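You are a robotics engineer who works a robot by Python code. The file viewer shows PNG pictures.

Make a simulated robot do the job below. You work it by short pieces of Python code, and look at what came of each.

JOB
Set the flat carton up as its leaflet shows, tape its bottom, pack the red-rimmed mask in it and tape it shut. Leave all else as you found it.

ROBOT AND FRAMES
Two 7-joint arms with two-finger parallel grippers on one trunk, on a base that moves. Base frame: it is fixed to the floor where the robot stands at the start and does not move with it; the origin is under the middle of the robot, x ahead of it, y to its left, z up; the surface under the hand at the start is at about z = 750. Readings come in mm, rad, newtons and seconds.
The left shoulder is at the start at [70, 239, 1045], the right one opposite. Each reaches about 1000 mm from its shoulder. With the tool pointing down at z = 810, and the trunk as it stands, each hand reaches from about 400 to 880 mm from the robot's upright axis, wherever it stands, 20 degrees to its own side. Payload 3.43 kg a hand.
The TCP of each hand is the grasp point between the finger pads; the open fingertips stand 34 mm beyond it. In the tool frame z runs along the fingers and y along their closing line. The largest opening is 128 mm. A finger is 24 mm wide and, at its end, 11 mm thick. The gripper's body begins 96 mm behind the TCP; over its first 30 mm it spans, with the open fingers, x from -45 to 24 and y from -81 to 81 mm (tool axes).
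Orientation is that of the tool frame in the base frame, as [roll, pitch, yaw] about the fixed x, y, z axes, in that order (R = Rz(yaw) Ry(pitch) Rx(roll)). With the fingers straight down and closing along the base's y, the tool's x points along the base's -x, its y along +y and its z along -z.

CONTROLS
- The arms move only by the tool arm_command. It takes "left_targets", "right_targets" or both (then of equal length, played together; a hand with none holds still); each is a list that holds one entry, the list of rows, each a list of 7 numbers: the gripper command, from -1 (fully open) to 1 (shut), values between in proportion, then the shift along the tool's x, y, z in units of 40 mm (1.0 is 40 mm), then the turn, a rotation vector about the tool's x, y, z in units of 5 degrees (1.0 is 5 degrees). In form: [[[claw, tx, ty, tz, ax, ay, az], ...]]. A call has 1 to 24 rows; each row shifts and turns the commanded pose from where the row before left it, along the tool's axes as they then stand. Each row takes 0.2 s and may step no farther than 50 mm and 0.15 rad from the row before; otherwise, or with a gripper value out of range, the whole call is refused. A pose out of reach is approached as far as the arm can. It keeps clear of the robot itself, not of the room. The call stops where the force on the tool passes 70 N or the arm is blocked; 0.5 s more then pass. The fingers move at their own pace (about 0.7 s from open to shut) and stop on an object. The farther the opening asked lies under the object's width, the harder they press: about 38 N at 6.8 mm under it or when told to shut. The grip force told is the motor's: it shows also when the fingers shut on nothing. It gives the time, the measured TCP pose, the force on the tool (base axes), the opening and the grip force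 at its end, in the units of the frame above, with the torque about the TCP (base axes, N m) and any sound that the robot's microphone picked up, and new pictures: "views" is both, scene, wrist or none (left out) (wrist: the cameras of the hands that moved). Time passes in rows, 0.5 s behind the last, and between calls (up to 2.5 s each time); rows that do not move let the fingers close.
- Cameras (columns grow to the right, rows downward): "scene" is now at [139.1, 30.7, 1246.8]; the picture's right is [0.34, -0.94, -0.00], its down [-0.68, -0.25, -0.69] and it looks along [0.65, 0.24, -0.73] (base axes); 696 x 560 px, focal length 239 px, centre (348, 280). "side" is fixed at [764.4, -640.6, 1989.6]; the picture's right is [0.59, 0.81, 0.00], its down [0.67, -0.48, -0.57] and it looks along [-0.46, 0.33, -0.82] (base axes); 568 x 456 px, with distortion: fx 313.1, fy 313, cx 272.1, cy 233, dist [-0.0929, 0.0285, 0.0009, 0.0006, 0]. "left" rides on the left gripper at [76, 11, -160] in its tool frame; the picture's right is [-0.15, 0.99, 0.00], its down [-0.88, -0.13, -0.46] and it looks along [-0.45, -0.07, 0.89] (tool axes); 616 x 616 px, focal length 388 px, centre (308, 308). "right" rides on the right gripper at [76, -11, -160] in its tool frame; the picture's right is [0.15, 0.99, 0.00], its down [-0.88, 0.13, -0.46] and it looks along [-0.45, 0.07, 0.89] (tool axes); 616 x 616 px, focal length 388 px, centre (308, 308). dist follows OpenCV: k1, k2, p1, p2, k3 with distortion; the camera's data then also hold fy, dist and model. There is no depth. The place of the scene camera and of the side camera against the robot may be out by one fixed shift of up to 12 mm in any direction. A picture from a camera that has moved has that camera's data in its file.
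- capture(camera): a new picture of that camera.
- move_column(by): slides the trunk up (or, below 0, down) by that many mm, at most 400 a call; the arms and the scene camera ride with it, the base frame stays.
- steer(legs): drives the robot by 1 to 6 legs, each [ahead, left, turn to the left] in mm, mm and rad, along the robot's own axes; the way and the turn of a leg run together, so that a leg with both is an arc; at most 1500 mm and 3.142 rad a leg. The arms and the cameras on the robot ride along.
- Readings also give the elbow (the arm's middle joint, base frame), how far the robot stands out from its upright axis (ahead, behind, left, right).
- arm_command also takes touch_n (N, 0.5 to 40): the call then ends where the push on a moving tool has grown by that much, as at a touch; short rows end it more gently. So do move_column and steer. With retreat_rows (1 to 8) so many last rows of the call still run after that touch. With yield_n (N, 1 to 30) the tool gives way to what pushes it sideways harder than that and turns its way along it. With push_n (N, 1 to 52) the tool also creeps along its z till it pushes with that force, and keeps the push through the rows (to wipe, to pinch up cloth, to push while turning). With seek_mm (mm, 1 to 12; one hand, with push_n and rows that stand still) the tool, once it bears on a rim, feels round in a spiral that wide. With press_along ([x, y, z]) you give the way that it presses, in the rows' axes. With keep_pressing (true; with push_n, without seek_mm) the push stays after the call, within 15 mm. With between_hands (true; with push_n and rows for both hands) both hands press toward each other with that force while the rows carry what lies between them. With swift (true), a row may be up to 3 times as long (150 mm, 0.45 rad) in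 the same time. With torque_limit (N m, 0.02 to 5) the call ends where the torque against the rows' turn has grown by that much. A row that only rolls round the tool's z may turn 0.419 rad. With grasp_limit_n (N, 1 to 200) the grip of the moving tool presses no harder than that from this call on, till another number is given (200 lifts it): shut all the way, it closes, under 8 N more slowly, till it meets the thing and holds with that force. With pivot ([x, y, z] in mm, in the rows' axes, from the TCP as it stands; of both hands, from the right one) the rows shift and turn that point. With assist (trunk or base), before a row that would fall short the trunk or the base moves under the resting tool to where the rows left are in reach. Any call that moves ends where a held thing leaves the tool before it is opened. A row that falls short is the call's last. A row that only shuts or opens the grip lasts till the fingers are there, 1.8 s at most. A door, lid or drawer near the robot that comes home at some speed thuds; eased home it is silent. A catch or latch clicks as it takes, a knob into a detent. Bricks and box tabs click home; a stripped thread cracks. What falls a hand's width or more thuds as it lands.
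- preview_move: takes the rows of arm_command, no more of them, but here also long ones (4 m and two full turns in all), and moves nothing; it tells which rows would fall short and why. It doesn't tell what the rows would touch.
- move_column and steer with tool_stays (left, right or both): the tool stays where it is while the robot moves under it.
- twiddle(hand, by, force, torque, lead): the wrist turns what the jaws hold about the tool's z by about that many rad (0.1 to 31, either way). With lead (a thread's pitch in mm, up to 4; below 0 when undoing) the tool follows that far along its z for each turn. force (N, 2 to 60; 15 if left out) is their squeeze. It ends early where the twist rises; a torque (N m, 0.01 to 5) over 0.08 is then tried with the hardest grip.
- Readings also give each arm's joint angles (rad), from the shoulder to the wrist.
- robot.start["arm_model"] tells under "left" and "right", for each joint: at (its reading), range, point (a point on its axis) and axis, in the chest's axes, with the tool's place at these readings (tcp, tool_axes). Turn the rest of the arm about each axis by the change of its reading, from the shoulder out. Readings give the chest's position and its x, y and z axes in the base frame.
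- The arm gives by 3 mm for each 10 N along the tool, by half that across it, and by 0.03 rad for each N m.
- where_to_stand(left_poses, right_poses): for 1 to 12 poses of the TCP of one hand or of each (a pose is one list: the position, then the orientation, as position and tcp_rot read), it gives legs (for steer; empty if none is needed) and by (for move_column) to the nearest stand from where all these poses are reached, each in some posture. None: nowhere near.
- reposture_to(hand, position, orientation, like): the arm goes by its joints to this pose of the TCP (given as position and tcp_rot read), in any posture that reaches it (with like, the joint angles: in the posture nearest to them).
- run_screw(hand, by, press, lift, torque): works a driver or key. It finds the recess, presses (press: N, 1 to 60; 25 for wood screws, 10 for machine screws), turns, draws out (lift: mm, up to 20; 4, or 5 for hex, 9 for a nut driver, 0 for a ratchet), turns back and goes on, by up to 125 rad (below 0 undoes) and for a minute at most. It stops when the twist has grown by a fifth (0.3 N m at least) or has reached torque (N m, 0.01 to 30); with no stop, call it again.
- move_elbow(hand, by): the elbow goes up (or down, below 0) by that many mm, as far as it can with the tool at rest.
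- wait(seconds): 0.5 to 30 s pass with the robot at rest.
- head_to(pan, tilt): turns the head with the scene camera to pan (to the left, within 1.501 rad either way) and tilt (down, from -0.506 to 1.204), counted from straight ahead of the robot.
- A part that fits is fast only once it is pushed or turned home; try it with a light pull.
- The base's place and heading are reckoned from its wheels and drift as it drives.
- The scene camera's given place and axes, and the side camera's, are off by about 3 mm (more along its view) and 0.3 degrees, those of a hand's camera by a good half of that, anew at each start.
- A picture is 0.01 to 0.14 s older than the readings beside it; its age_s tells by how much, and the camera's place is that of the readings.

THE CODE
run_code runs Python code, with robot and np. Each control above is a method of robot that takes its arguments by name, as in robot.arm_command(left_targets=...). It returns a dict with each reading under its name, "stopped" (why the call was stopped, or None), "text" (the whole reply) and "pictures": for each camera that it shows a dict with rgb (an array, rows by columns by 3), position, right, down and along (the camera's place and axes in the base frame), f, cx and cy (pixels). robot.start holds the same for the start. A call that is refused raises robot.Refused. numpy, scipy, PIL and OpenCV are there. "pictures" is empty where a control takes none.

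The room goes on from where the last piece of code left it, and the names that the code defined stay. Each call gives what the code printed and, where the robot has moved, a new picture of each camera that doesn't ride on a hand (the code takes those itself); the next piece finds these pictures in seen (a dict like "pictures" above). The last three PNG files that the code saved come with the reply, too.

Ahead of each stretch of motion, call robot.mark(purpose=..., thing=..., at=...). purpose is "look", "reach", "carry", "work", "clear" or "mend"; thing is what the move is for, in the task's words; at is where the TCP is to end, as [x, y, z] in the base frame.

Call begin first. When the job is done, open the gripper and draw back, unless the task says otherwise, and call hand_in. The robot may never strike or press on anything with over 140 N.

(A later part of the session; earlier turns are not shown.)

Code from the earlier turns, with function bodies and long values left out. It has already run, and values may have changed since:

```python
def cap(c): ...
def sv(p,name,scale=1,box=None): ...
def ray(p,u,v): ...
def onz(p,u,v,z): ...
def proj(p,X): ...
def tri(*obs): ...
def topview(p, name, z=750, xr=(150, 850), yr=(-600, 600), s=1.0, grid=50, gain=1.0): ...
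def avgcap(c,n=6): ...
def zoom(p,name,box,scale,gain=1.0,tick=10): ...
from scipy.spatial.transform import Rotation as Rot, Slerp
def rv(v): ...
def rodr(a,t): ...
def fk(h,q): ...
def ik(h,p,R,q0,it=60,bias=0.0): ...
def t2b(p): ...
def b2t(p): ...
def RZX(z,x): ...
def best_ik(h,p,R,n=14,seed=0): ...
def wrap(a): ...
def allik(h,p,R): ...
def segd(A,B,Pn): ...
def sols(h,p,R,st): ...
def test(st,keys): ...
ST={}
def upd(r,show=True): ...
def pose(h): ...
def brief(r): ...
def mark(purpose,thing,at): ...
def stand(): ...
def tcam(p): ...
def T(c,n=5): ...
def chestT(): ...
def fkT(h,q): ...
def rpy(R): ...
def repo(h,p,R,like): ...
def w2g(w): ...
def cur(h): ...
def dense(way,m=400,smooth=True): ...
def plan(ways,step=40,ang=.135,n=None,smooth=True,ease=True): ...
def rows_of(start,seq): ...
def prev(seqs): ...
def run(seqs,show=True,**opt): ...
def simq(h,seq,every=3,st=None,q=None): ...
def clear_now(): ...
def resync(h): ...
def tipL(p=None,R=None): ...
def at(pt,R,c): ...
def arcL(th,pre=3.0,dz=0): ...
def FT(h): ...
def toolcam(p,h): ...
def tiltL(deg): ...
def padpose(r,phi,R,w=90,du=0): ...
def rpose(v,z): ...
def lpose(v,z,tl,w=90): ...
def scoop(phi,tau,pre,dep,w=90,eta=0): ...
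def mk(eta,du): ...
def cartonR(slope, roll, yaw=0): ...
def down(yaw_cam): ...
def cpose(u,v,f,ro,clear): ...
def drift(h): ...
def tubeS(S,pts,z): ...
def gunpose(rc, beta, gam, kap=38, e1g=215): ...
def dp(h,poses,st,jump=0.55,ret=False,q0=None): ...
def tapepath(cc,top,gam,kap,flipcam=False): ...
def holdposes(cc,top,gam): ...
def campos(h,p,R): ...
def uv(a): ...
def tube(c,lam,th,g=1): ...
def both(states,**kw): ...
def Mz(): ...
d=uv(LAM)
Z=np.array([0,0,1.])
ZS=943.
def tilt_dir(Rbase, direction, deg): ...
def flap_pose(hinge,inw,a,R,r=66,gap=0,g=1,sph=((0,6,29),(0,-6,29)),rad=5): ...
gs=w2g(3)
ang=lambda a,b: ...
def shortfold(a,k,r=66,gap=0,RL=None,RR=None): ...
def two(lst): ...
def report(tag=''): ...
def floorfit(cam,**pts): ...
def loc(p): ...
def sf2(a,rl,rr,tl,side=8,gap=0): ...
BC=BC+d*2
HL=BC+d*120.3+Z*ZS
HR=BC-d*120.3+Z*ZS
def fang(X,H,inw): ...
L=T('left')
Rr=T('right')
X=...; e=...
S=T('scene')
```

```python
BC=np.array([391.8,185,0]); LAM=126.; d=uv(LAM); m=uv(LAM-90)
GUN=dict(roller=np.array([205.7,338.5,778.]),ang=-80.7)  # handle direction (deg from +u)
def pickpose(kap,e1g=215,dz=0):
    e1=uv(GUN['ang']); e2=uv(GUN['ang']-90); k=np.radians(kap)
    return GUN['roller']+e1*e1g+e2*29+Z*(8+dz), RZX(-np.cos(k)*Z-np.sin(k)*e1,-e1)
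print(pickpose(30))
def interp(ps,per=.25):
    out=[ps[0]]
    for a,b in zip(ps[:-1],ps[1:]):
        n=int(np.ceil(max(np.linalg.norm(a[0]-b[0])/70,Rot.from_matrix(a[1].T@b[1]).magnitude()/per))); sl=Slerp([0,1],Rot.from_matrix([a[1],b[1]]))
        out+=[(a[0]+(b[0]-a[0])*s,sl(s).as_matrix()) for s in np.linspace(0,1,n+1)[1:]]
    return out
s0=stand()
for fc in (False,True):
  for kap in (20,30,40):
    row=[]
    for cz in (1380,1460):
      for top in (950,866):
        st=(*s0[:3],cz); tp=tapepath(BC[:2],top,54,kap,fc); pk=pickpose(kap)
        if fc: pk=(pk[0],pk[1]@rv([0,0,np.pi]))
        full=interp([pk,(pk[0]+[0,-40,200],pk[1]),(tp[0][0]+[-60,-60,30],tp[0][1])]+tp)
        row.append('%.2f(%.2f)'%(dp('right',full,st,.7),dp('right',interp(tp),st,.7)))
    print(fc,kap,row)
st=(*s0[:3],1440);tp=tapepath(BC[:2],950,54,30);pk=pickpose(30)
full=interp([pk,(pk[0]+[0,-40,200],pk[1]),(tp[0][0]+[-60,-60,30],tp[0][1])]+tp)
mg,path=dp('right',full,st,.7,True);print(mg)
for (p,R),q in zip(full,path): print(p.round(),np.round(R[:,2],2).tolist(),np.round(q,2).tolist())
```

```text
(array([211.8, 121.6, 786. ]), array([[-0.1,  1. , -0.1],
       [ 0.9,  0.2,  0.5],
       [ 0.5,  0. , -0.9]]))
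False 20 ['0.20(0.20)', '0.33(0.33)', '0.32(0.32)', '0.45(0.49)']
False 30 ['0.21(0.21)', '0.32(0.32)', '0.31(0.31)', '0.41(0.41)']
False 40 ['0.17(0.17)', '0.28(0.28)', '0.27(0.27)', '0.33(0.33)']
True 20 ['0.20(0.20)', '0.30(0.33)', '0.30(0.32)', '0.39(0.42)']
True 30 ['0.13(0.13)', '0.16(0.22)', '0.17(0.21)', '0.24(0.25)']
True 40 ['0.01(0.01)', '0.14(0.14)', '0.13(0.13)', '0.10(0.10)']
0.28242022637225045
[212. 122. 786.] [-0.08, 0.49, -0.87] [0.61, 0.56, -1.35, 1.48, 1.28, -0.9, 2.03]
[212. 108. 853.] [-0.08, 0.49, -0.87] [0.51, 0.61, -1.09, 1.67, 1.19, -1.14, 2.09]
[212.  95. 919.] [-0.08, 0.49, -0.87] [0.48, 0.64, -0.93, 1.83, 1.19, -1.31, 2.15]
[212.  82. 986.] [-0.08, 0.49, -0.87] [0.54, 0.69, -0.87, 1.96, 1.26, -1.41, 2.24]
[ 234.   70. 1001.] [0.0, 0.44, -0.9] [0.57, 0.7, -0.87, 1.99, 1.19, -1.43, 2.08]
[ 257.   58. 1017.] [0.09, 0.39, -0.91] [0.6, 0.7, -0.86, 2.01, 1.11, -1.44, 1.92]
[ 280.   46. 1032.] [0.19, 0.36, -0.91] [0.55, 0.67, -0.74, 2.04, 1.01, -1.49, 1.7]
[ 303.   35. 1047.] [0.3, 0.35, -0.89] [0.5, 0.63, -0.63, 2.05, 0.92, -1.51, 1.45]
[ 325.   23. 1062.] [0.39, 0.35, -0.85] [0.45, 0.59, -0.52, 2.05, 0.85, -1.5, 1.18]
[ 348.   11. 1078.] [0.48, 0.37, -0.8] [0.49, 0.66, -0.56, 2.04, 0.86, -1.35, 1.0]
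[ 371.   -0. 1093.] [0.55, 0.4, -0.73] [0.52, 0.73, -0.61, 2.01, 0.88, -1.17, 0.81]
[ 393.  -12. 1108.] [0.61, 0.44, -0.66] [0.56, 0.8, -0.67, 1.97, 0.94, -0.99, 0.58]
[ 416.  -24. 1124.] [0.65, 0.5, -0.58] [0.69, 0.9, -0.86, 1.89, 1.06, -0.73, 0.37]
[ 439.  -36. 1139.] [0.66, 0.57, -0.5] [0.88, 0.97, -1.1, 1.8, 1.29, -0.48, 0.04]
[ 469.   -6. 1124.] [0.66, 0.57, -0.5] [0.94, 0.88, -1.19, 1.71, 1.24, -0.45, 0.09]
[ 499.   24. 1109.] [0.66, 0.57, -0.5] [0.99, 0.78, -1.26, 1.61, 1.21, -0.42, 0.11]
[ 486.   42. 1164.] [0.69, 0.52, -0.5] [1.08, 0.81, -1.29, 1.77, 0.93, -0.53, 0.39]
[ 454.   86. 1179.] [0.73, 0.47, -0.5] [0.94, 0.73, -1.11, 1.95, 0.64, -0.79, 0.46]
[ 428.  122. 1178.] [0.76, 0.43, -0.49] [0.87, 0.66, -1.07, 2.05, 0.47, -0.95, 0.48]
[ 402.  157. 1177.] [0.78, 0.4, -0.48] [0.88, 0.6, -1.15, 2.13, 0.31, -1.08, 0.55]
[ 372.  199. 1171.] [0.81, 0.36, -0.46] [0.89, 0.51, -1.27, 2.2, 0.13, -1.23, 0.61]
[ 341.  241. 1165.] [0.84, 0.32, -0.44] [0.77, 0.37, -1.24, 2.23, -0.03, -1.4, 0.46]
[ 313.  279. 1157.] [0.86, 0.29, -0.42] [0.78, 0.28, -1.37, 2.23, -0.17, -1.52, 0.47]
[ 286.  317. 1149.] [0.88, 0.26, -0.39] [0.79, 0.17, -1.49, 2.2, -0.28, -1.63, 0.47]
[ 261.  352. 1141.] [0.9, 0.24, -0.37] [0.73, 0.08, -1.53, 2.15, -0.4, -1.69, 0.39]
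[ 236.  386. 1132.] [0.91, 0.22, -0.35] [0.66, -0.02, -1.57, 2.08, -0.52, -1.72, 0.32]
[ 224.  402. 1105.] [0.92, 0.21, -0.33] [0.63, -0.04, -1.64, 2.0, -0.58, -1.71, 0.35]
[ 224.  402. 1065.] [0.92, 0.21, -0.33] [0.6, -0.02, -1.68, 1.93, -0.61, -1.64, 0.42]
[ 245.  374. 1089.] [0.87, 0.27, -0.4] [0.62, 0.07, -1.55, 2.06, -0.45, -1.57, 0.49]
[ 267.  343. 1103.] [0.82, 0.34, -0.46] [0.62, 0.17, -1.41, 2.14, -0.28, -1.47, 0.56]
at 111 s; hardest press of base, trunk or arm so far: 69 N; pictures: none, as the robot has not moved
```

```python
mark('clear','carton',pose('left')[0]+Z*178)
r=upd(robot.move_column(by=178),False); resync('left');resync('right'); print(stand())
ZL=946.5; DF=65
TIP=[(x,y,34) for x in(-12,12) for y in(-7.5,7.5)]+[(x,y,29) for x in(-12,12) for y in(-12.5,12.5)]
def leanR(yaw,ld,lm):
    v=np.tan(np.radians(ld))*d+np.tan(np.radians(lm))*m; n=np.linalg.norm(v)
    return tilt_dir(down(yaw),v/n,np.degrees(np.arctan(n))) if n>1e-6 else down(yaw)
RH1=leanR(LAM-180,35,0); RRl=leanR(LAM-90,-28,-15)
def longfold(a,rl=64,rr=62,gap=0,aR=None):
    return (flap_pose(BC+d*DF+m*84.5+Z*ZL,-m,a,RH1,rl,gap,gs,TIP,0),flap_pose(BC+d*DF-m*84.5+Z*ZL,m,a if aR is None else aR,RRl,rr,gap,gs,TIP,0))
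eL,eR=longfold(-2,gap=7,aR=-8)
sq=plan({'left':[(eL[0]+Z*75+m*5,RH1,gs),eL],'right':[(eR[0]+Z*75-m*8,RRl,gs),eR]}); prev(sq); q=simq('left',sq['left'],4); q2=simq('right',sq['right'],4)
ff=two([longfold(a) for a in range(0,91,15)]); simq('left',ff['left'],3,q=q); simq('right',ff['right'],3,q=q2)
def handpts(h,p,R):
    y=11 if h=='left' else -11
    P_=[(x,yy,z) for x in(-45,24) for yy in(-81,-40,0,40,81) for z in(-96,-126,-150)]+[(x,y+yy,z) for x in(60,105) for yy in(-22,22) for z in(-150,-195)]+[(48*np.cos(a),48*np.sin(a),z) for a in np.arange(8)*np.pi/4 for z in(-170,-205,-240,-275)]+[(x,yy,z) for x in(-12,12) for yy in(-15,15) for z in(30,-10,-50,-90)]
    return p+np.array(P_,float)@R.T
def hd(a,b): return round(float(np.linalg.norm(handpts('left',*a[:2])[:,None]-handpts('right',*b[:2])[None],axis=-1)[:-16].min()))
print([hd(a,b) for a,b in zip(sq['left']+ff['left'],sq['right']+ff['right'])])
```

```text
(np.float64(-234.8197975058513), np.float64(249.82598483606736), np.float64(-0.09589280275926285), np.float64(1440.2))
rows 15 | every row is in reach
   0 [ 356.  255. 1176.] [1.86, 0.5, -2.08, 1.99, -1.72, 0.86, 2.18] m0.48 E [ 255.  623. 1537.] W [ 308.  319. 1398.] cl427 
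   4 [ 404.  293. 1168.] [1.85, 0.59, -2.12, 1.94, -1.8, 0.77, 1.6] m0.45 E [ 243.  659. 1524.] W [ 336.  367. 1382.] cl395 
   8 [ 429.  314. 1146.] [1.79, 0.66, -2.15, 1.9, -1.9, 0.64, 1.06] m0.42 E [ 235.  684. 1500.] W [ 350.  405. 1348.] cl351 
   12 [ 435.  319. 1093.] [1.67, 0.68, -2.15, 1.84, -2.01, 0.49, 0.58] m0.41 E [ 233.  695. 1456.] W [ 355.  429. 1287.] cl289 
   14 [ 432.  317. 1035.] [1.55, 0.66, -2.14, 1.78, -2.15, 0.45, 0.66] m0.42 E [ 238.  685. 1414.] W [ 352.  426. 1229.] cl242 
   0 [ 425.  126. 1181.] [1.59, 0.34, -1.67, 1.43, -1.53, 1.47, 0.39] m0.54 E [ 218. -143. 1446.] W [ 426.  122. 1417.] cl601 
   4 [ 342.  134. 1172.] [1.58, 0.49, -1.69, 1.76, -1.49, 1.32, 0.54] m0.69 E [ 191. -203. 1442.] W [ 348.   94. 1405.] cl604 
   8 [ 269.  144. 1137.] [1.5, 0.63, -1.72, 1.98, -1.5, 1.06, 0.58] m0.53 E [ 156. -255. 1409.] W [ 283.   53. 1354.] cl584 
   12 [ 258.  152. 1063.] [1.34, 0.66, -1.75, 1.93, -1.54, 0.89, 0.45] m0.59 E [ 139. -263. 1352.] W [ 278.   33. 1266.] cl527 
   14 [ 263.  154. 1032.] [1.29, 0.64, -1.76, 1.87, -1.56, 0.86, 0.41] m0.64 E [ 139. -256. 1332.] W [ 282.   35. 1235.] cl507 
   0 [ 424.  311. 1036.] [1.55, 0.65, -2.15, 1.8, -2.2, 0.47, 0.71] m0.42 E [ 239.  683. 1415.] W [ 344.  420. 1230.] cl244 
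   3 [ 383.  282. 1028.] [1.54, 0.61, -2.17, 1.9, -2.43, 0.54, 0.98] m0.40 E [ 247.  667. 1409.] W [ 304.  391. 1222.] cl251 
   6 [360. 264. 984.] [1.45, 0.56, -2.19, 1.89, -2.61, 0.57, 1.14] m0.25 E [ 252.  646. 1376.] W [ 280.  374. 1178.] cl229 
   0 [ 275.  163. 1036.] [1.3, 0.61, -1.76, 1.83, -1.53, 0.86, 0.4] m0.68 E [ 148. -245. 1336.] W [ 295.   44. 1238.] cl511 
   3 [ 315.  192. 1027.] [1.31, 0.5, -1.76, 1.67, -1.46, 0.86, 0.32] m0.80 E [ 174. -206. 1333.] W [ 335.   73. 1230.] cl508 
   6 [338. 208. 985.] [1.26, 0.42, -1.78, 1.51, -1.42, 0.84, 0.22] m0.79 E [ 183. -174. 1308.] W [ 357.   89. 1188.] cl483 
[28, 40, 25, 30, 50, 72, 90, 105, 120, 134, 146, 149, 153, 156, 155, 135, 110, 82, 60, 51, 53, 46]
at 114 s; hardest press of base, trunk or arm so far: 69 N; pictures: scene, side
```

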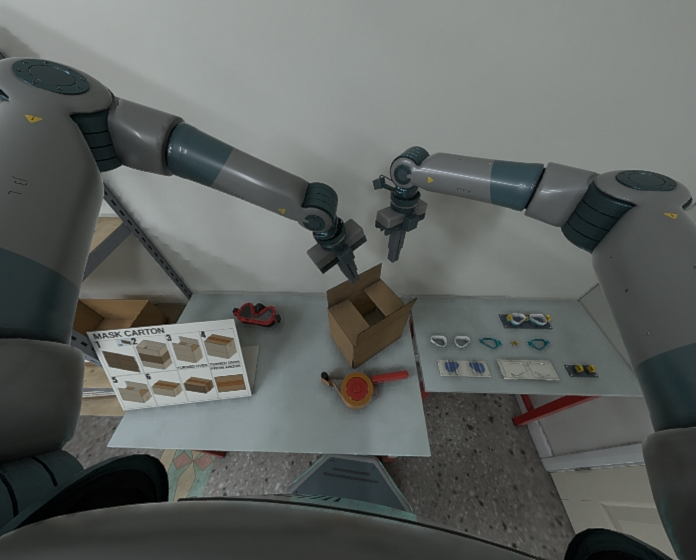

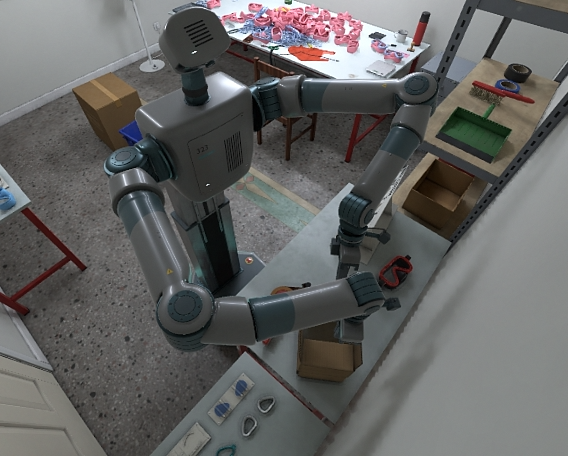

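```python
ps=T('scene',3); pd=T('side',3)
zoom(ps,'s1.png',(150,100,600,500),2)
zoom(pd,'s2.png',(150,100,450,400),3)
```

```text
at 114 s; hardest press of base, trunk or arm so far: 69 N; pictures: s1.png, s2.png
```

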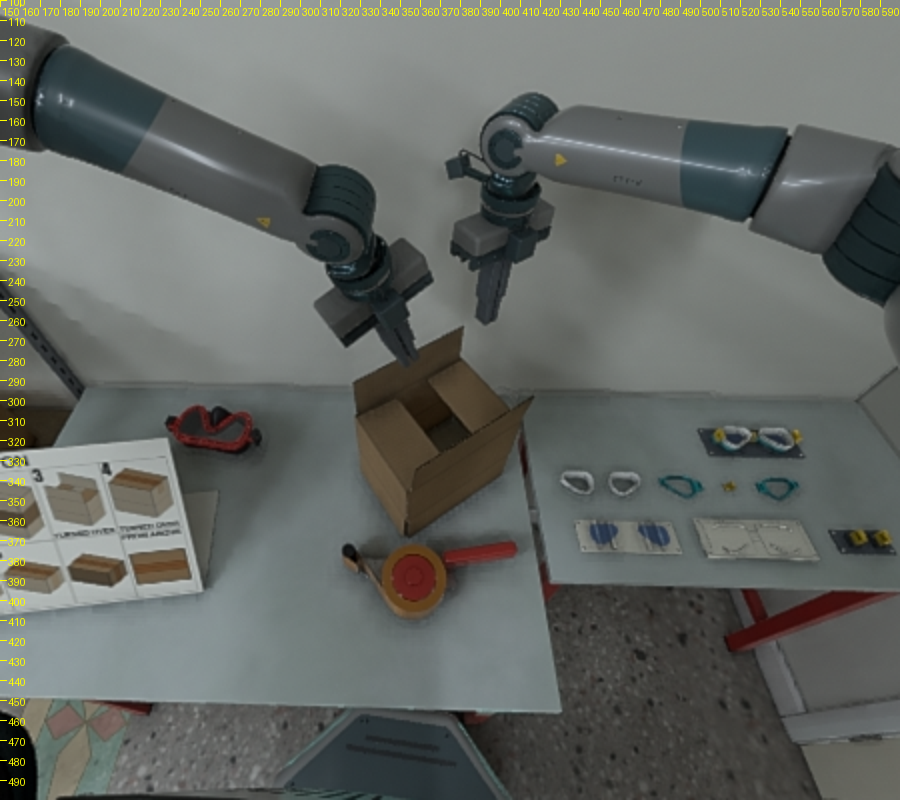

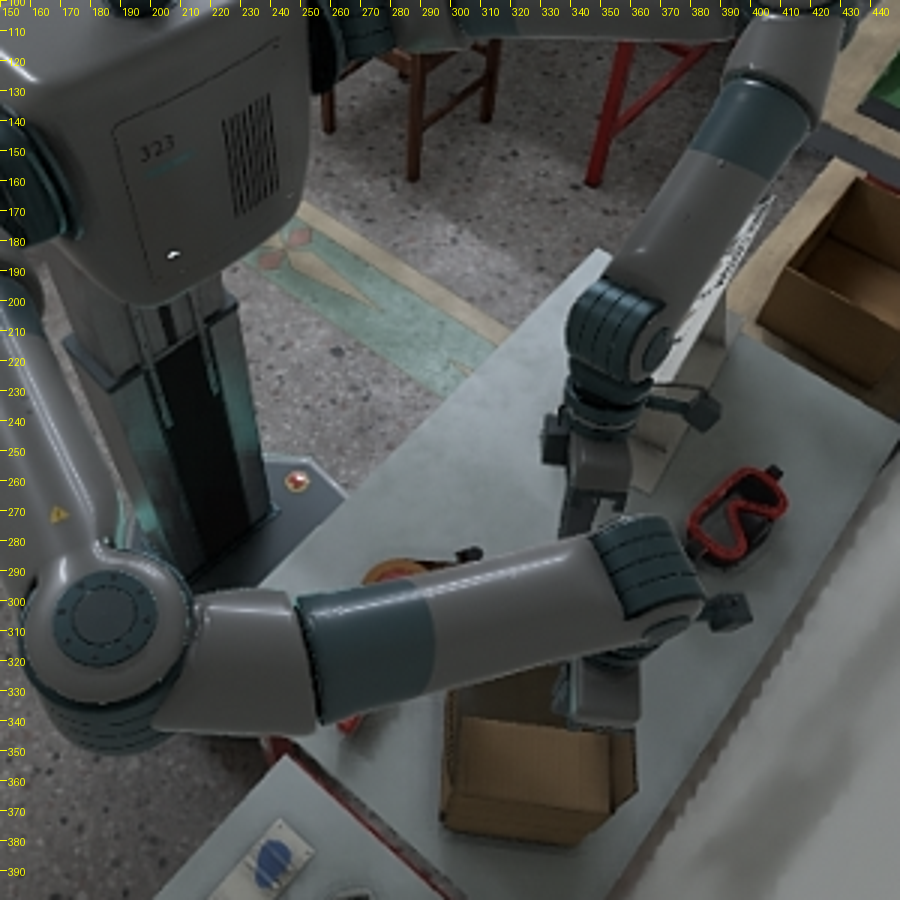

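```python
print('RH1',np.round(RH1,2)); print('RRl',np.round(RRl,2)); print('DF',DF,'gs',gs,'TIP',TIP)
print('BC',BC,'d',d,'m',m)
print('eL',eL[0],loc(eL[0]),'eR',eR[0],loc(eR[0]))
for i,(a_,b_) in enumerate(zip(sq['left'],sq['right'])):
    print(i,loc(a_[0]),np.round(a_[1][:,2],2),loc(b_[0]),np.round(b_[1][:,2],2),hd(a_,b_))
print(cur('left'),cur('right'))
print(hd(cur('left'),cur('right')))
print(ST['left_joint angles'],ST['right_joint angles'])
for a_ in (0,20,40,60,75,90):
    x=longfold(a_); print(a_,loc(x[0][0]),loc(x[1][0]),hd(*x))
```

```text
RH1 [[ 0.5 -0.8  0.3]
 [-0.7 -0.6 -0.5]
 [ 0.6  0.  -0.8]]
RRl [[ 0.8  0.6 -0.1]
 [ 0.5 -0.7  0.5]
 [ 0.2 -0.5 -0.9]]
DF 65 gs 0.953125 TIP [(-12, -7.5, 34), (-12, 7.5, 34), (12, -7.5, 34), (12, 7.5, 34), (-12, -12.5, 29), (-12, 12.5, 29), (12, -12.5, 29), (12, 12.5, 29)]
BC [391.8 185.    0. ] d [-0.6  0.8  0. ] m [0.8 0.6 0. ]
eL [ 431.6  316.6 1035.5] [  97.2  107.1 1035.5] eR [ 263.   154.  1031.9] [  64.7 -124.8 1031.9]
0 [  91.7    9.9 1175.8] [ 0.2 -0.3 -0.9] [ -53.   -10.4 1181.2] [-0.  0. -1.] 28
1 [  92.5   28.  1175.1] [ 0.2 -0.3 -0.9] [ -39.2  -26.2 1180.4] [-0.   0.1 -1. ] 40
2 [  93.3   44.1 1173.6] [ 0.2 -0.3 -0.9] [ -25.4  -41.8 1178.8] [-0.   0.1 -1. ] 25
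3 [  94.    58.3 1171.3] [ 0.3 -0.3 -0.9] [ -11.6  -57.3 1176.1] [-0.   0.1 -1. ] 30
4 [  94.7   70.8 1168.1] [ 0.3 -0.3 -0.9] [   2.2  -72.7 1172.2] [-0.   0.2 -1. ] 50
5 [  95.3   81.4 1164. ] [ 0.3 -0.3 -0.9] [  15.9  -87.6 1166.9] [-0.   0.2 -1. ] 72
6 [  95.8   90.4 1158.9] [ 0.3 -0.3 -0.9] [  29.3 -102.  1159.6] [-0.   0.3 -1. ] 90
7 [  96.2   97.7 1152.8] [ 0.3 -0.4 -0.9] [  42.2 -115.2 1149.7] [-0.1  0.3 -0.9] 105
8 [  96.6  103.5 1145.6] [ 0.3 -0.4 -0.9] [  53.5 -126.  1136.6] [-0.1  0.4 -0.9] 120
9 [  96.9  107.7 1137.3] [ 0.3 -0.4 -0.8] [  61.2 -131.9 1121.6] [-0.1  0.5 -0.9] 134
10 [  97.   110.5 1127.8] [ 0.3 -0.4 -0.8] [  64.9 -132.6 1104.7] [-0.1  0.5 -0.9] 146
11 [  97.1  111.9 1117.1] [ 0.3 -0.5 -0.8] [  66.1 -131.3 1083.8] [-0.1  0.5 -0.9] 149
12 [  97.2  111.4 1093.4] [ 0.3 -0.5 -0.8] [  66.2 -129.5 1062.9] [-0.1  0.5 -0.9] 153
13 [  97.2  108.7 1054.8] [ 0.3 -0.5 -0.8] [  65.5 -126.7 1042.1] [-0.1  0.5 -0.9] 156
14 [  97.2  107.1 1035.5] [ 0.3 -0.5 -0.8] [  64.7 -124.8 1031.9] [-0.1  0.5 -0.9] 155
(array([ 348.5,  248.9, 1175.9]), array([[ 0.8,  0.5,  0.2],
       [ 0.6, -0.8, -0.3],
       [ 0. ,  0.3, -0.9]])) (array([ 435.2,  125. , 1181.3]), array([[ 0.8,  0.6, -0. ],
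       [ 0.6, -0.8, -0. ],
       [-0. ,  0. , -1. ]]))
29
[1.901, 0.463, -2.115, 2.011, -1.703, 0.829, 2.293] [1.604, 0.326, -1.679, 1.422, -1.529, 1.48, 0.387]
0 [  97.2   97.6 1036.3] [  64.7 -109.8 1035.6] 135
20 [  97.2   75.6 1038.1] [  64.7  -87.8 1037.2] 100
40 [  97.2   53.  1031.4] [  64.7  -65.4 1030.4] 66
60 [  97.2   33.9 1016.8] [  64.7  -46.3 1014.8] 51
75 [  97.2   23.8 1002. ] [ 64.7 -36.6 998.3] 53
90 [ 97.2  18.1 984.2] [ 64.7 -32.1 984.9] 46
at 114 s; hardest press of base, trunk or arm so far: 69 N; pictures: none, as the robot has not moved
```

```python
def unloc(a,b,z): return np.array([402,175,0.])+d*a+m*b+Z*z
def Rmix(R0,R1,t): return Slerp([0,1],Rot.from_matrix([R0,R1]))([t]).as_matrix()[0]
R0l=cur('left')[1];R0r=cur('right')[1]
sq=plan({'left':[(unloc(100,70,1168),Rmix(R0l,RH1,.4),gs),(unloc(98,112,1110),Rmix(R0l,RH1,.85),gs),eL],
         'right':[(unloc(-45,-70,1172),Rmix(R0r,RRl,.25),gs),(unloc(15,-122,1145),Rmix(R0r,RRl,.6),gs),(unloc(62,-132,1090),Rmix(R0r,RRl,.92),gs),eR]},step=28)
for i,(a_,b_) in enumerate(zip(sq['left'],sq['right'])):
    print(i,loc(a_[0]),loc(b_[0]),hd(a_,b_))
prev(sq)
ql=simq('left',sq['left'],4); qr=simq('right',sq['right'],4)
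```

```text
0 [  92.6    8.9 1175.8] [ -59.7  -13.7 1180.6] 35
1 [  95.2   25.6 1175. ] [ -57.7  -35.7 1178.3] 53
2 [  97.4   40.9 1173.5] [ -52.1  -57.  1174.9] 57
3 [  99.1   54.8 1171.4] [ -40.7  -75.5 1170.5] 69
4 [  99.9   66.7 1168.9] [ -25.9  -91.3 1165.2] 84
5 [ 100.    77.1 1165.3] [  -9.7 -105.1 1158.7] 101
6 [  99.6   87.7 1158.6] [   7.  -117.2 1150.3] 116
7 [  99.1   97.6 1148.9] [  23.7 -125.9 1138.4] 126
8 [  98.5  105.6 1136.6] [  40.2 -130.7 1124.3] 133
9 [  98.1  110.8 1122. ] [  54.6 -132.8 1107.5] 138
10 [  98.   111.9 1103.2] [  62.5 -131.6 1087. ] 145
11 [  97.6  110.9 1076. ] [  65.1 -129.2 1065. ] 150
12 [  97.3  108.7 1049. ] [  65.5 -126.4 1042.9] 156
13 [  97.2  107.1 1035.5] [  64.7 -124.8 1031.9] 155
rows 14 | every row is in reach
   0 [ 355.  255. 1176.] [1.86, 0.5, -2.08, 1.99, -1.72, 0.86, 2.19] m0.48 E [ 255.  623. 1537.] W [ 307.  319. 1398.] cl427 
   4 [ 397.  295. 1169.] [1.85, 0.6, -2.12, 1.96, -1.82, 0.77, 1.62] m0.44 E [ 241.  662. 1526.] W [ 329.  368. 1383.] cl395 
   8 [ 430.  317. 1137.] [1.77, 0.66, -2.15, 1.89, -1.92, 0.63, 1.05] m0.42 E [ 235.  686. 1494.] W [ 350.  408. 1340.] cl342 
   12 [ 433.  318. 1049.] [1.58, 0.66, -2.15, 1.79, -2.12, 0.47, 0.68] m0.42 E [ 238.  687. 1424.] W [ 353.  426. 1243.] cl254 
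   13 [ 432.  317. 1035.] [1.55, 0.66, -2.14, 1.78, -2.15, 0.45, 0.66] m0.42 E [ 238.  685. 1414.] W [ 352.  426. 1229.] cl242 
   0 [ 426.  119. 1181.] [1.59, 0.35, -1.67, 1.43, -1.53, 1.47, 0.38] m0.54 E [ 216. -148. 1446.] W [ 427.  115. 1417.] cl607 
   4 [ 343.  100. 1165.] [1.57, 0.56, -1.69, 1.77, -1.48, 1.29, 0.47] m0.71 E [ 174. -231. 1437.] W [ 351.   55. 1397.] cl612 
   8 [ 273.  131. 1124.] [1.48, 0.66, -1.72, 1.97, -1.51, 1.06, 0.54] m0.55 E [ 149. -263. 1401.] W [ 287.   40. 1342.] cl576 
   12 [ 261.  154. 1043.] [1.31, 0.64, -1.76, 1.89, -1.56, 0.88, 0.43] m0.62 E [ 140. -257. 1340.] W [ 280.   36. 1246.] cl515 
   13 [ 263.  154. 1032.] [1.29, 0.64, -1.76, 1.87, -1.56, 0.86, 0.41] m0.64 E [ 139. -256. 1332.] W [ 282.   35. 1235.] cl507
at 114 s; hardest press of base, trunk or arm so far: 69 N; pictures: scene, side
```

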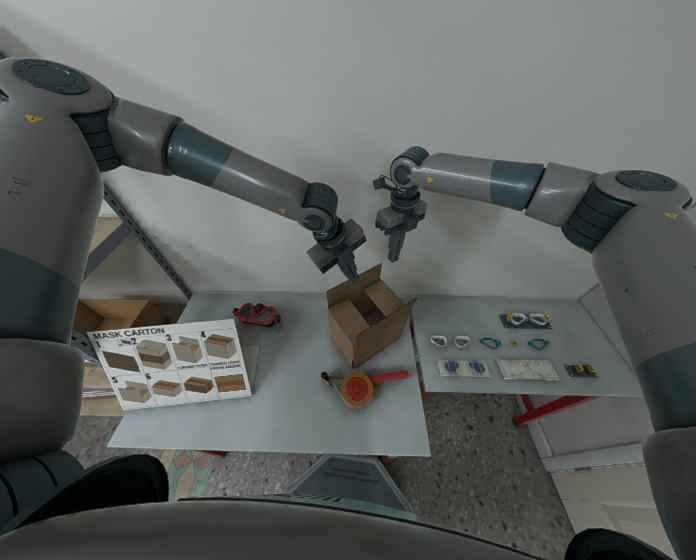

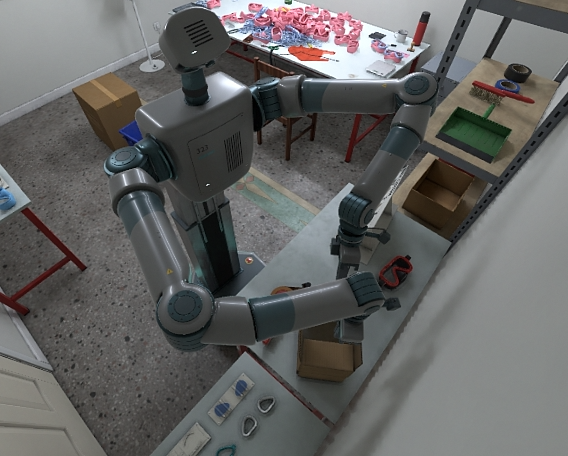

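```python
mark('reach','long bottom flaps of the carton',eL[0])
r=run(sq)
pl=T('left',3);pr=T('right',3);ps=T('scene',3)
zoom(pl,'l.png',(0,0,616,616),1.3,1.2,50);zoom(pr,'r.png',(0,0,616,616),1.3,1.2,50);zoom(ps,'s1.png',(280,200,480,400),4,1.3)
```

```text
t 118.3 stopped: None
  left [ 432.7  316.5 1037.5] z [0.34, -0.46, -0.82] x [0.48, -0.66, 0.57] F [-0.2  0.   0.4] T [-0.01, 0.01, -0.04] w 4.0 g 0.0 
     q [1.57, 0.65, -2.15, 1.8, -2.18, 0.46, 0.7] E [ 239.  685. 1422.]
  right [ 261.8  152.2 1034.1] z [-0.08, 0.5, -0.86] x [0.82, 0.53, 0.23] F [ 0.  -0.4 -0.1] T [0.01, -0.0, 0.0] w 2.0 g 0.0 
     q [1.2, 0.66, -1.63, 1.9, -1.62, 0.96, 0.43] E [ 126. -258. 1312.]
   left joints allow a turn about the tool's z of: [4.538, -3.84] | right joints allow a turn about the tool's z of: [2.618, -3.316] | hardest press of base, trunk or arm so far: 69 N | stops so far: 1
   err left [ 1.1 -0.1  2. ] [0.002, -0.002, 0.002]
   err right [-1.2 -1.8  2.2] [-0.004, 0.003, -0.001]
at 118 s; hardest press of base, trunk or arm so far: 69 N; pictures: scene, side, l.png, r.png, s1.png
```

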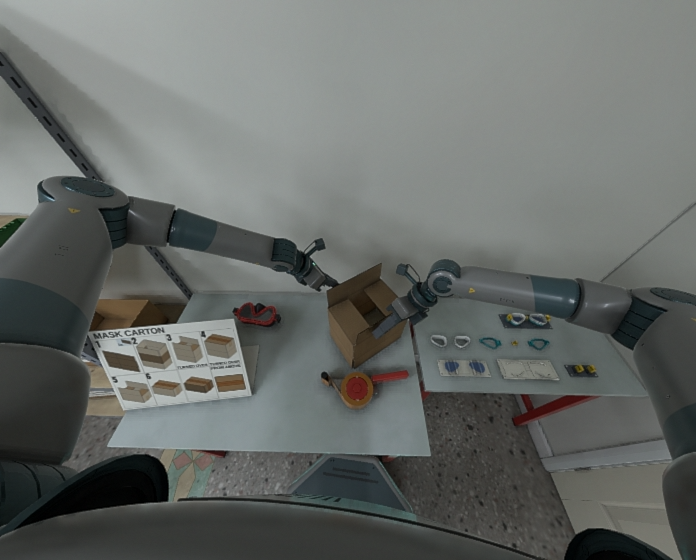

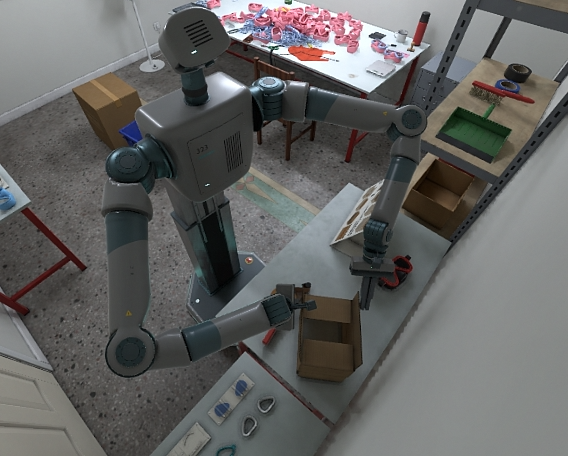

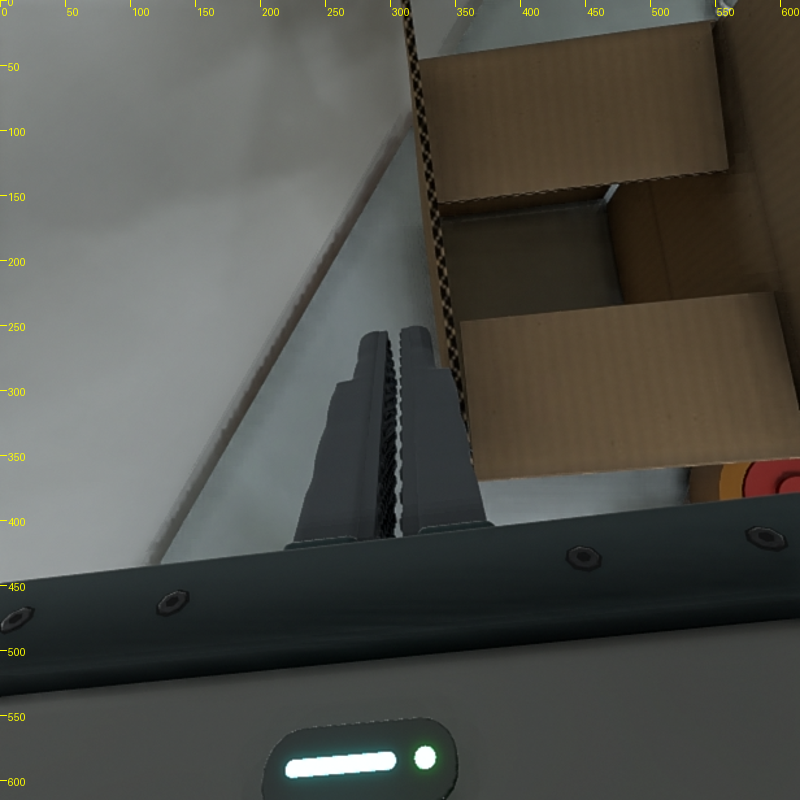

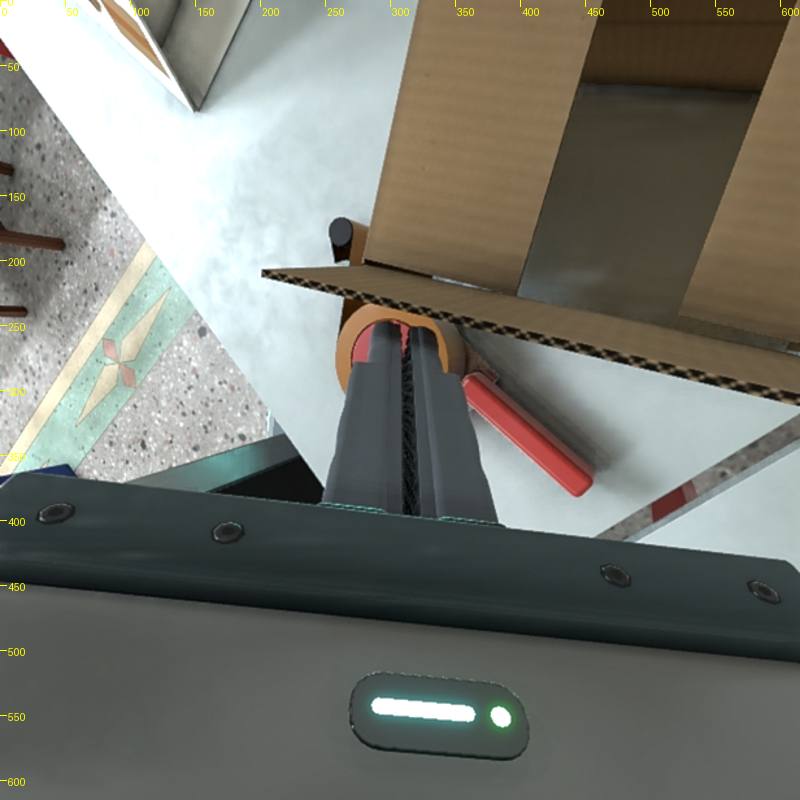

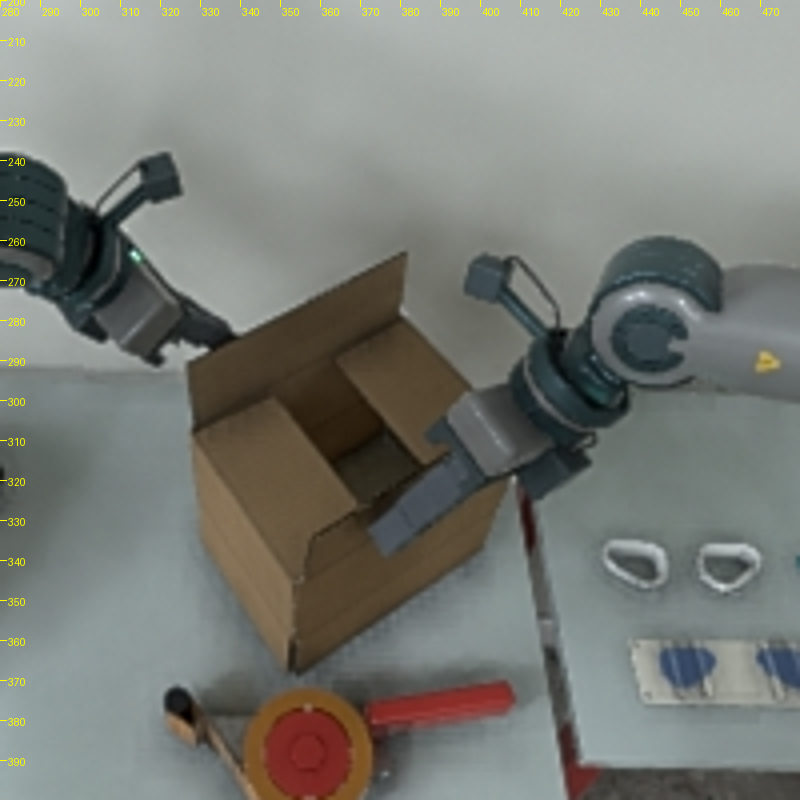

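```python
def bl(p): q=np.array(p)-BC; return np.array([q@d,q@m,q[2]]).round(1)
s=1.3
for px in [(409,5),(432,150),(455,360)]: print('L far flap top',bl(onz(pl,px[0]/s,px[1]/s,1031)))
for px in [(263,273),(500,328),(799,397)]: print('R near flap top',bl(onz(pr,px[0]/s,px[1]/s,1031)))
for h in ('left','right'):
    p,R=pose(h); print(h,[bl(p+R@np.array(t,float)).tolist() for t in TIP[:4]])
print('short flap corners', bl(onz(pr,365/s,259/s,946)),bl(onz(pl,473/s,479/s,946)))
```

```text
L far flap top [ -75.3   89.8 1031. ]
L far flap top [ -10.7   88.6 1031. ]
L far flap top [  72.8   90.8 1031. ]
R near flap top [ 120.3  -95.3 1031. ]
R near flap top [  23.   -95.5 1031. ]
R near flap top [ -59.   -95.6 1031. ]
left [[72.7, 118.0, 1002.8], [72.7, 103.0, 1002.7], [53.0, 118.0, 1016.5], [53.0, 103.0, 1016.5]]
right [[72.7, -128.8, 1005.5], [59.3, -128.0, 998.7], [71.3, -105.4, 1011.0], [58.0, -104.6, 1004.1]]
short flap corners [123.8 -80.6 946. ] [118.7  85.6 946. ]
at 118 s; hardest press of base, trunk or arm so far: 69 N; pictures: none, as the robot has not moved
```

```python
def rep2(tag=''):
    o=[]
    for h in('left','right'):
        p,R=pose(h);F=FT(h); o.append('%s tip %s F(d,m,z) %s'%(h,bl(p+R[:,2]*34),np.round([F@d,F@m,F[2]],1)))
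    print(tag,' || '.join(o))
mark('work','long bottom flaps of the carton',longfold(90)[0][0])
lst=[longfold(-2,gap=1,aR=-8)]+[longfold(a_,aR=a_-6*max(0,1-a_/70)) for a_ in (4,12,20,28,36,44,50)]
r=run(two(lst),show=False); rep2(r['stopped'])
ps=T('scene',2);pd=T('side',2);pl=T('left',2)
zoom(pl,'l.png',(0,0,616,616),1.2,1.2,50);zoom(ps,'s1.png',(280,200,480,400),4,1.3);zoom(pd,'s2.png',(260,240,420,400),5,1.4)
```

```text
None left tip [  63.6   49.7 1000.7] F(d,m,z) [0.6 8.  1.2] || right tip [ 65.9 -50.9 995.9] F(d,m,z) [-1.1 -7.1 -0.1]
at 121 s; hardest press of base, trunk or arm so far: 69 N; pictures: scene, side, l.png, s1.png, s2.png
```

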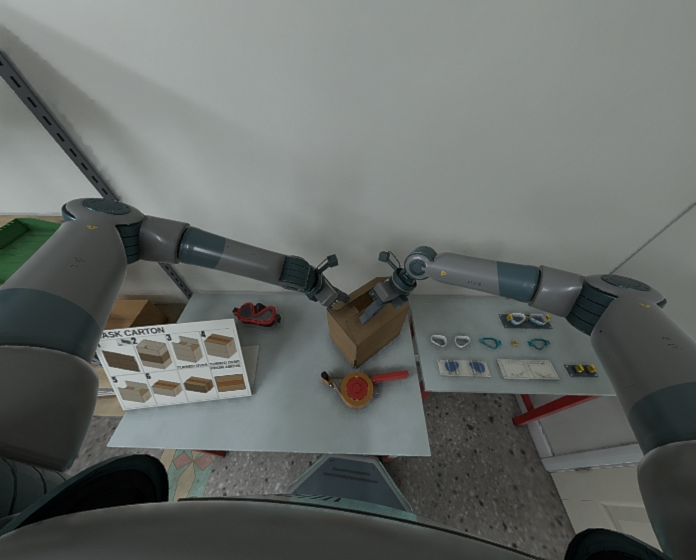

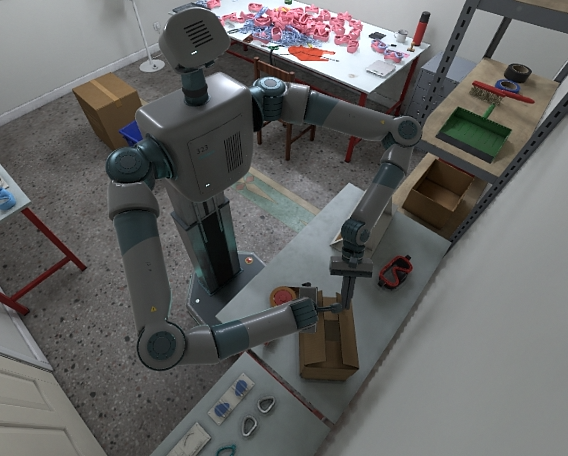

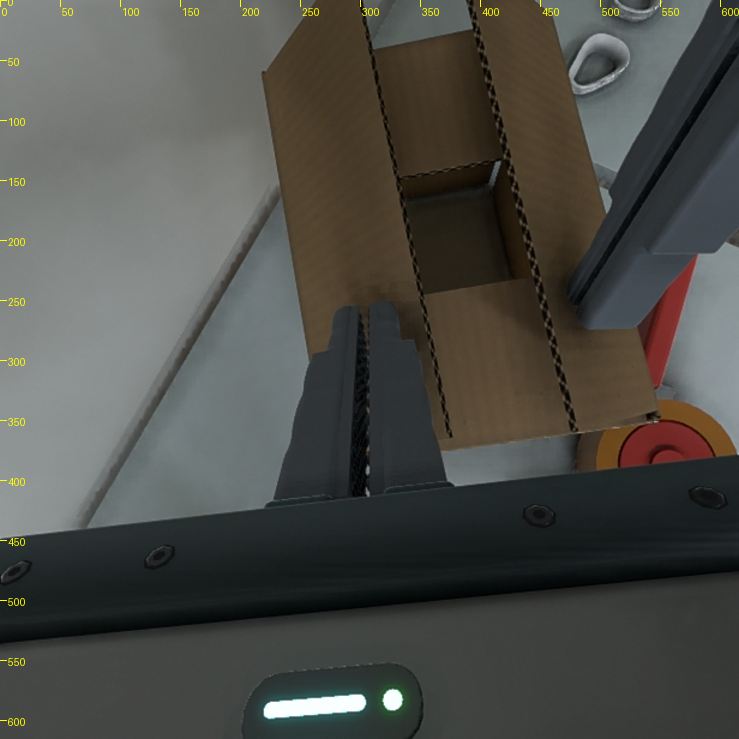

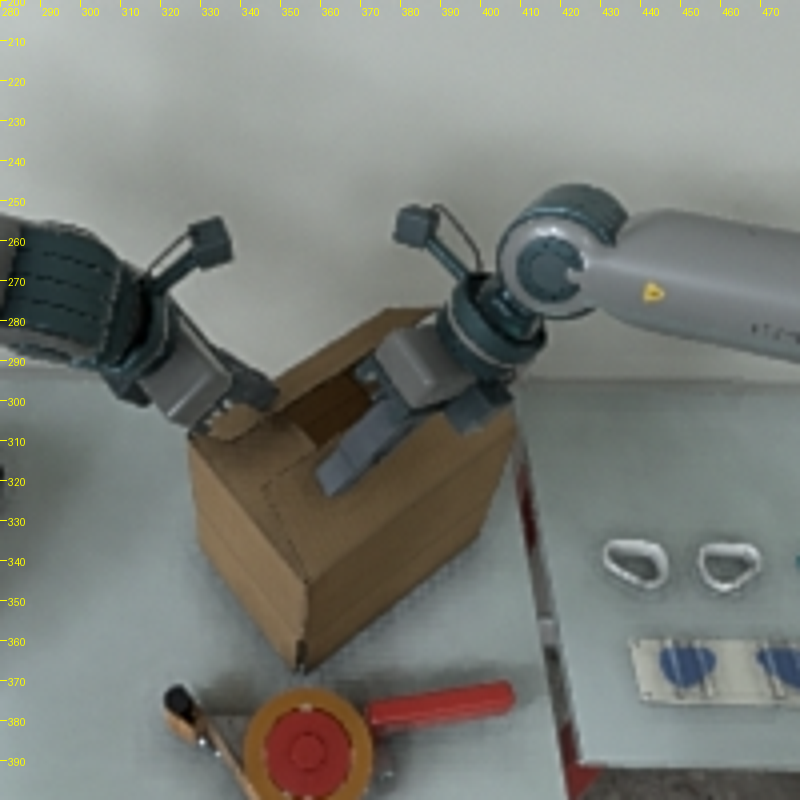

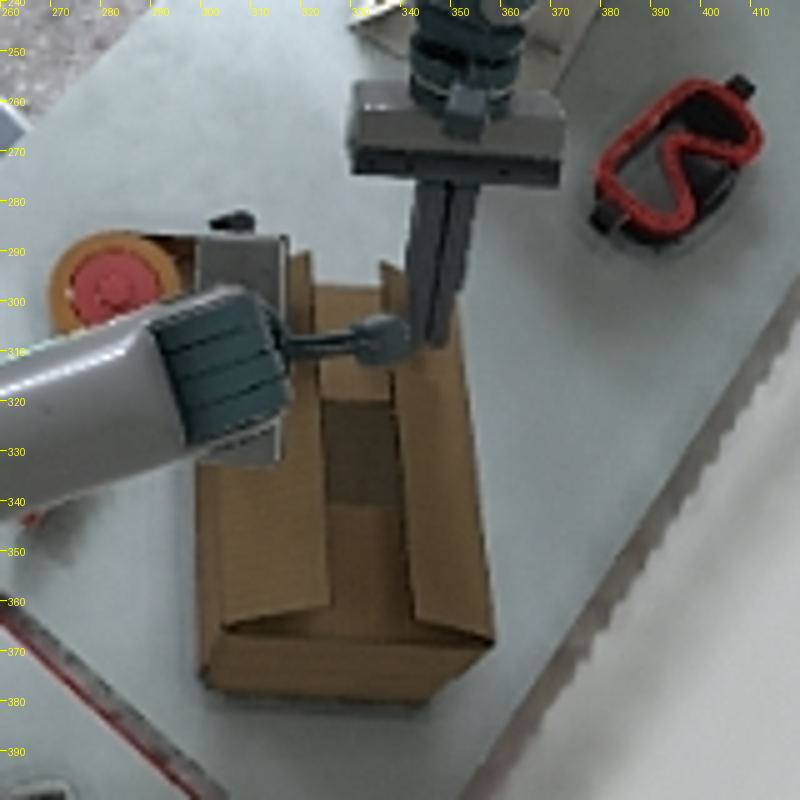

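```python
lst=[longfold(a_) for a_ in (57,65,73,80,86,90)]
r=run(two(lst),show=False); rep2(r['stopped'])
print(ST['left_joint angles'],ST['right_joint angles'])
ps=T('scene',2);pd=T('side',2);pl=T('left',2)
zoom(pl,'l.png',(0,0,616,616),1.2,1.2,50);zoom(ps,'s1.png',(280,200,480,400),4,1.3);zoom(pd,'s2.png',(260,240,420,400),5,1.4)
```

```text
None left tip [ 64.   22.7 960.7] F(d,m,z) [0.1 3.  3.2] || right tip [ 70.3 -24.  960.6] F(d,m,z) [ 1.7 -4.9  5.4]
[1.337, 0.607, -2.007, 1.908, -2.539, 0.67, 0.96] [1.154, 0.436, -1.604, 1.539, -1.548, 0.969, 0.264]
at 122 s; hardest press of base, trunk or arm so far: 69 N; pictures: scene, side, l.png, s1.png, s2.png
```

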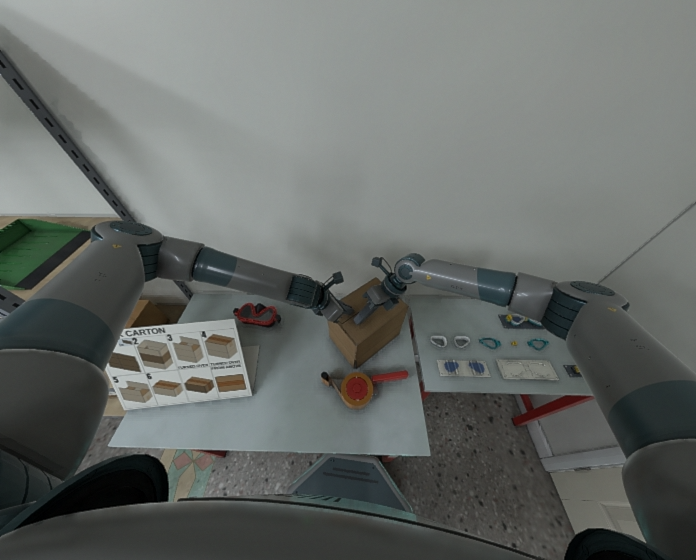

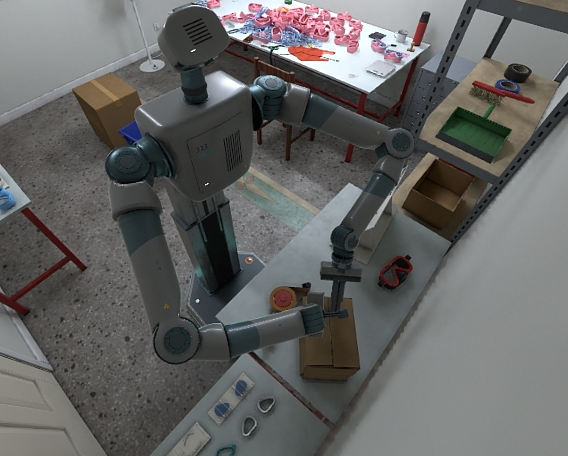

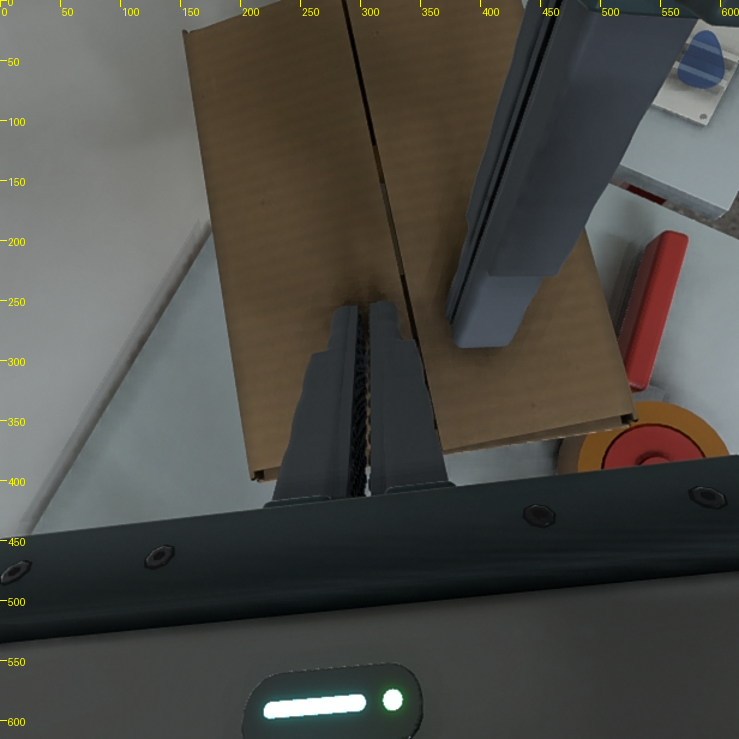

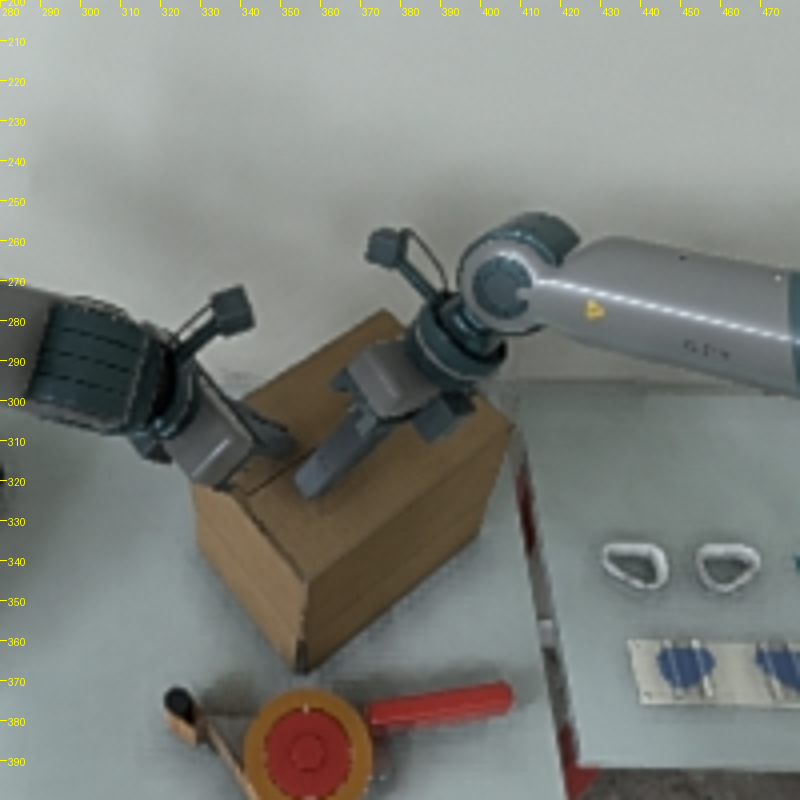

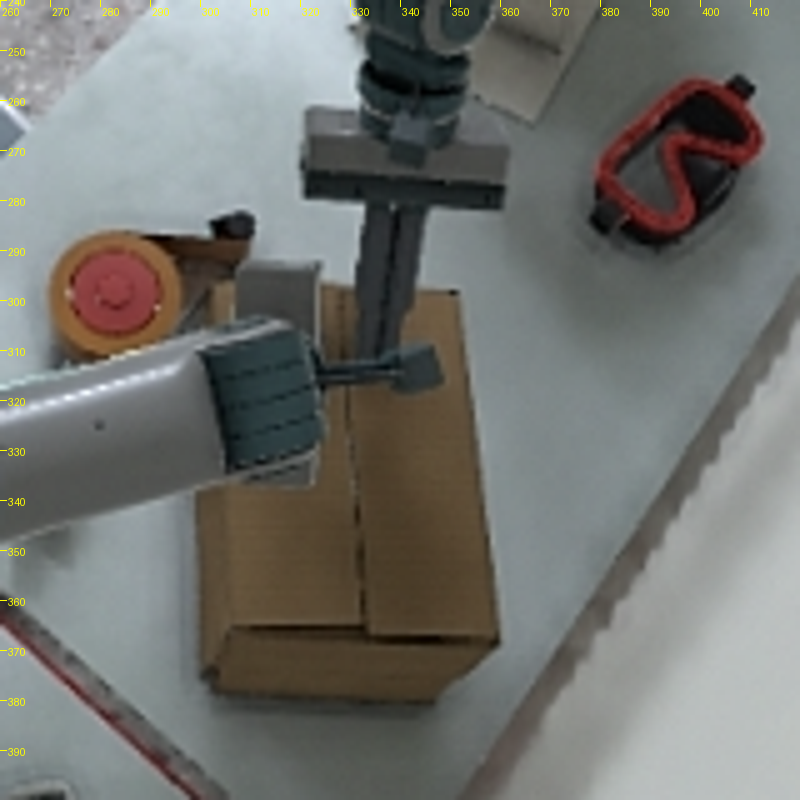

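```python
pl=T('left',5);pr=T('right',5)
zoom(pl,'l.png',(130,280,560,420),2.6,1.5,20);zoom(pl,'l2.png',(100,0,500,140),2.6,1.5,20);zoom(pr,'r.png',(0,0,616,616),1.5,1.2,50)
```

```text
at 122 s; hardest press of base, trunk or arm so far: 69 N; pictures: l.png, l2.png, r.png
```

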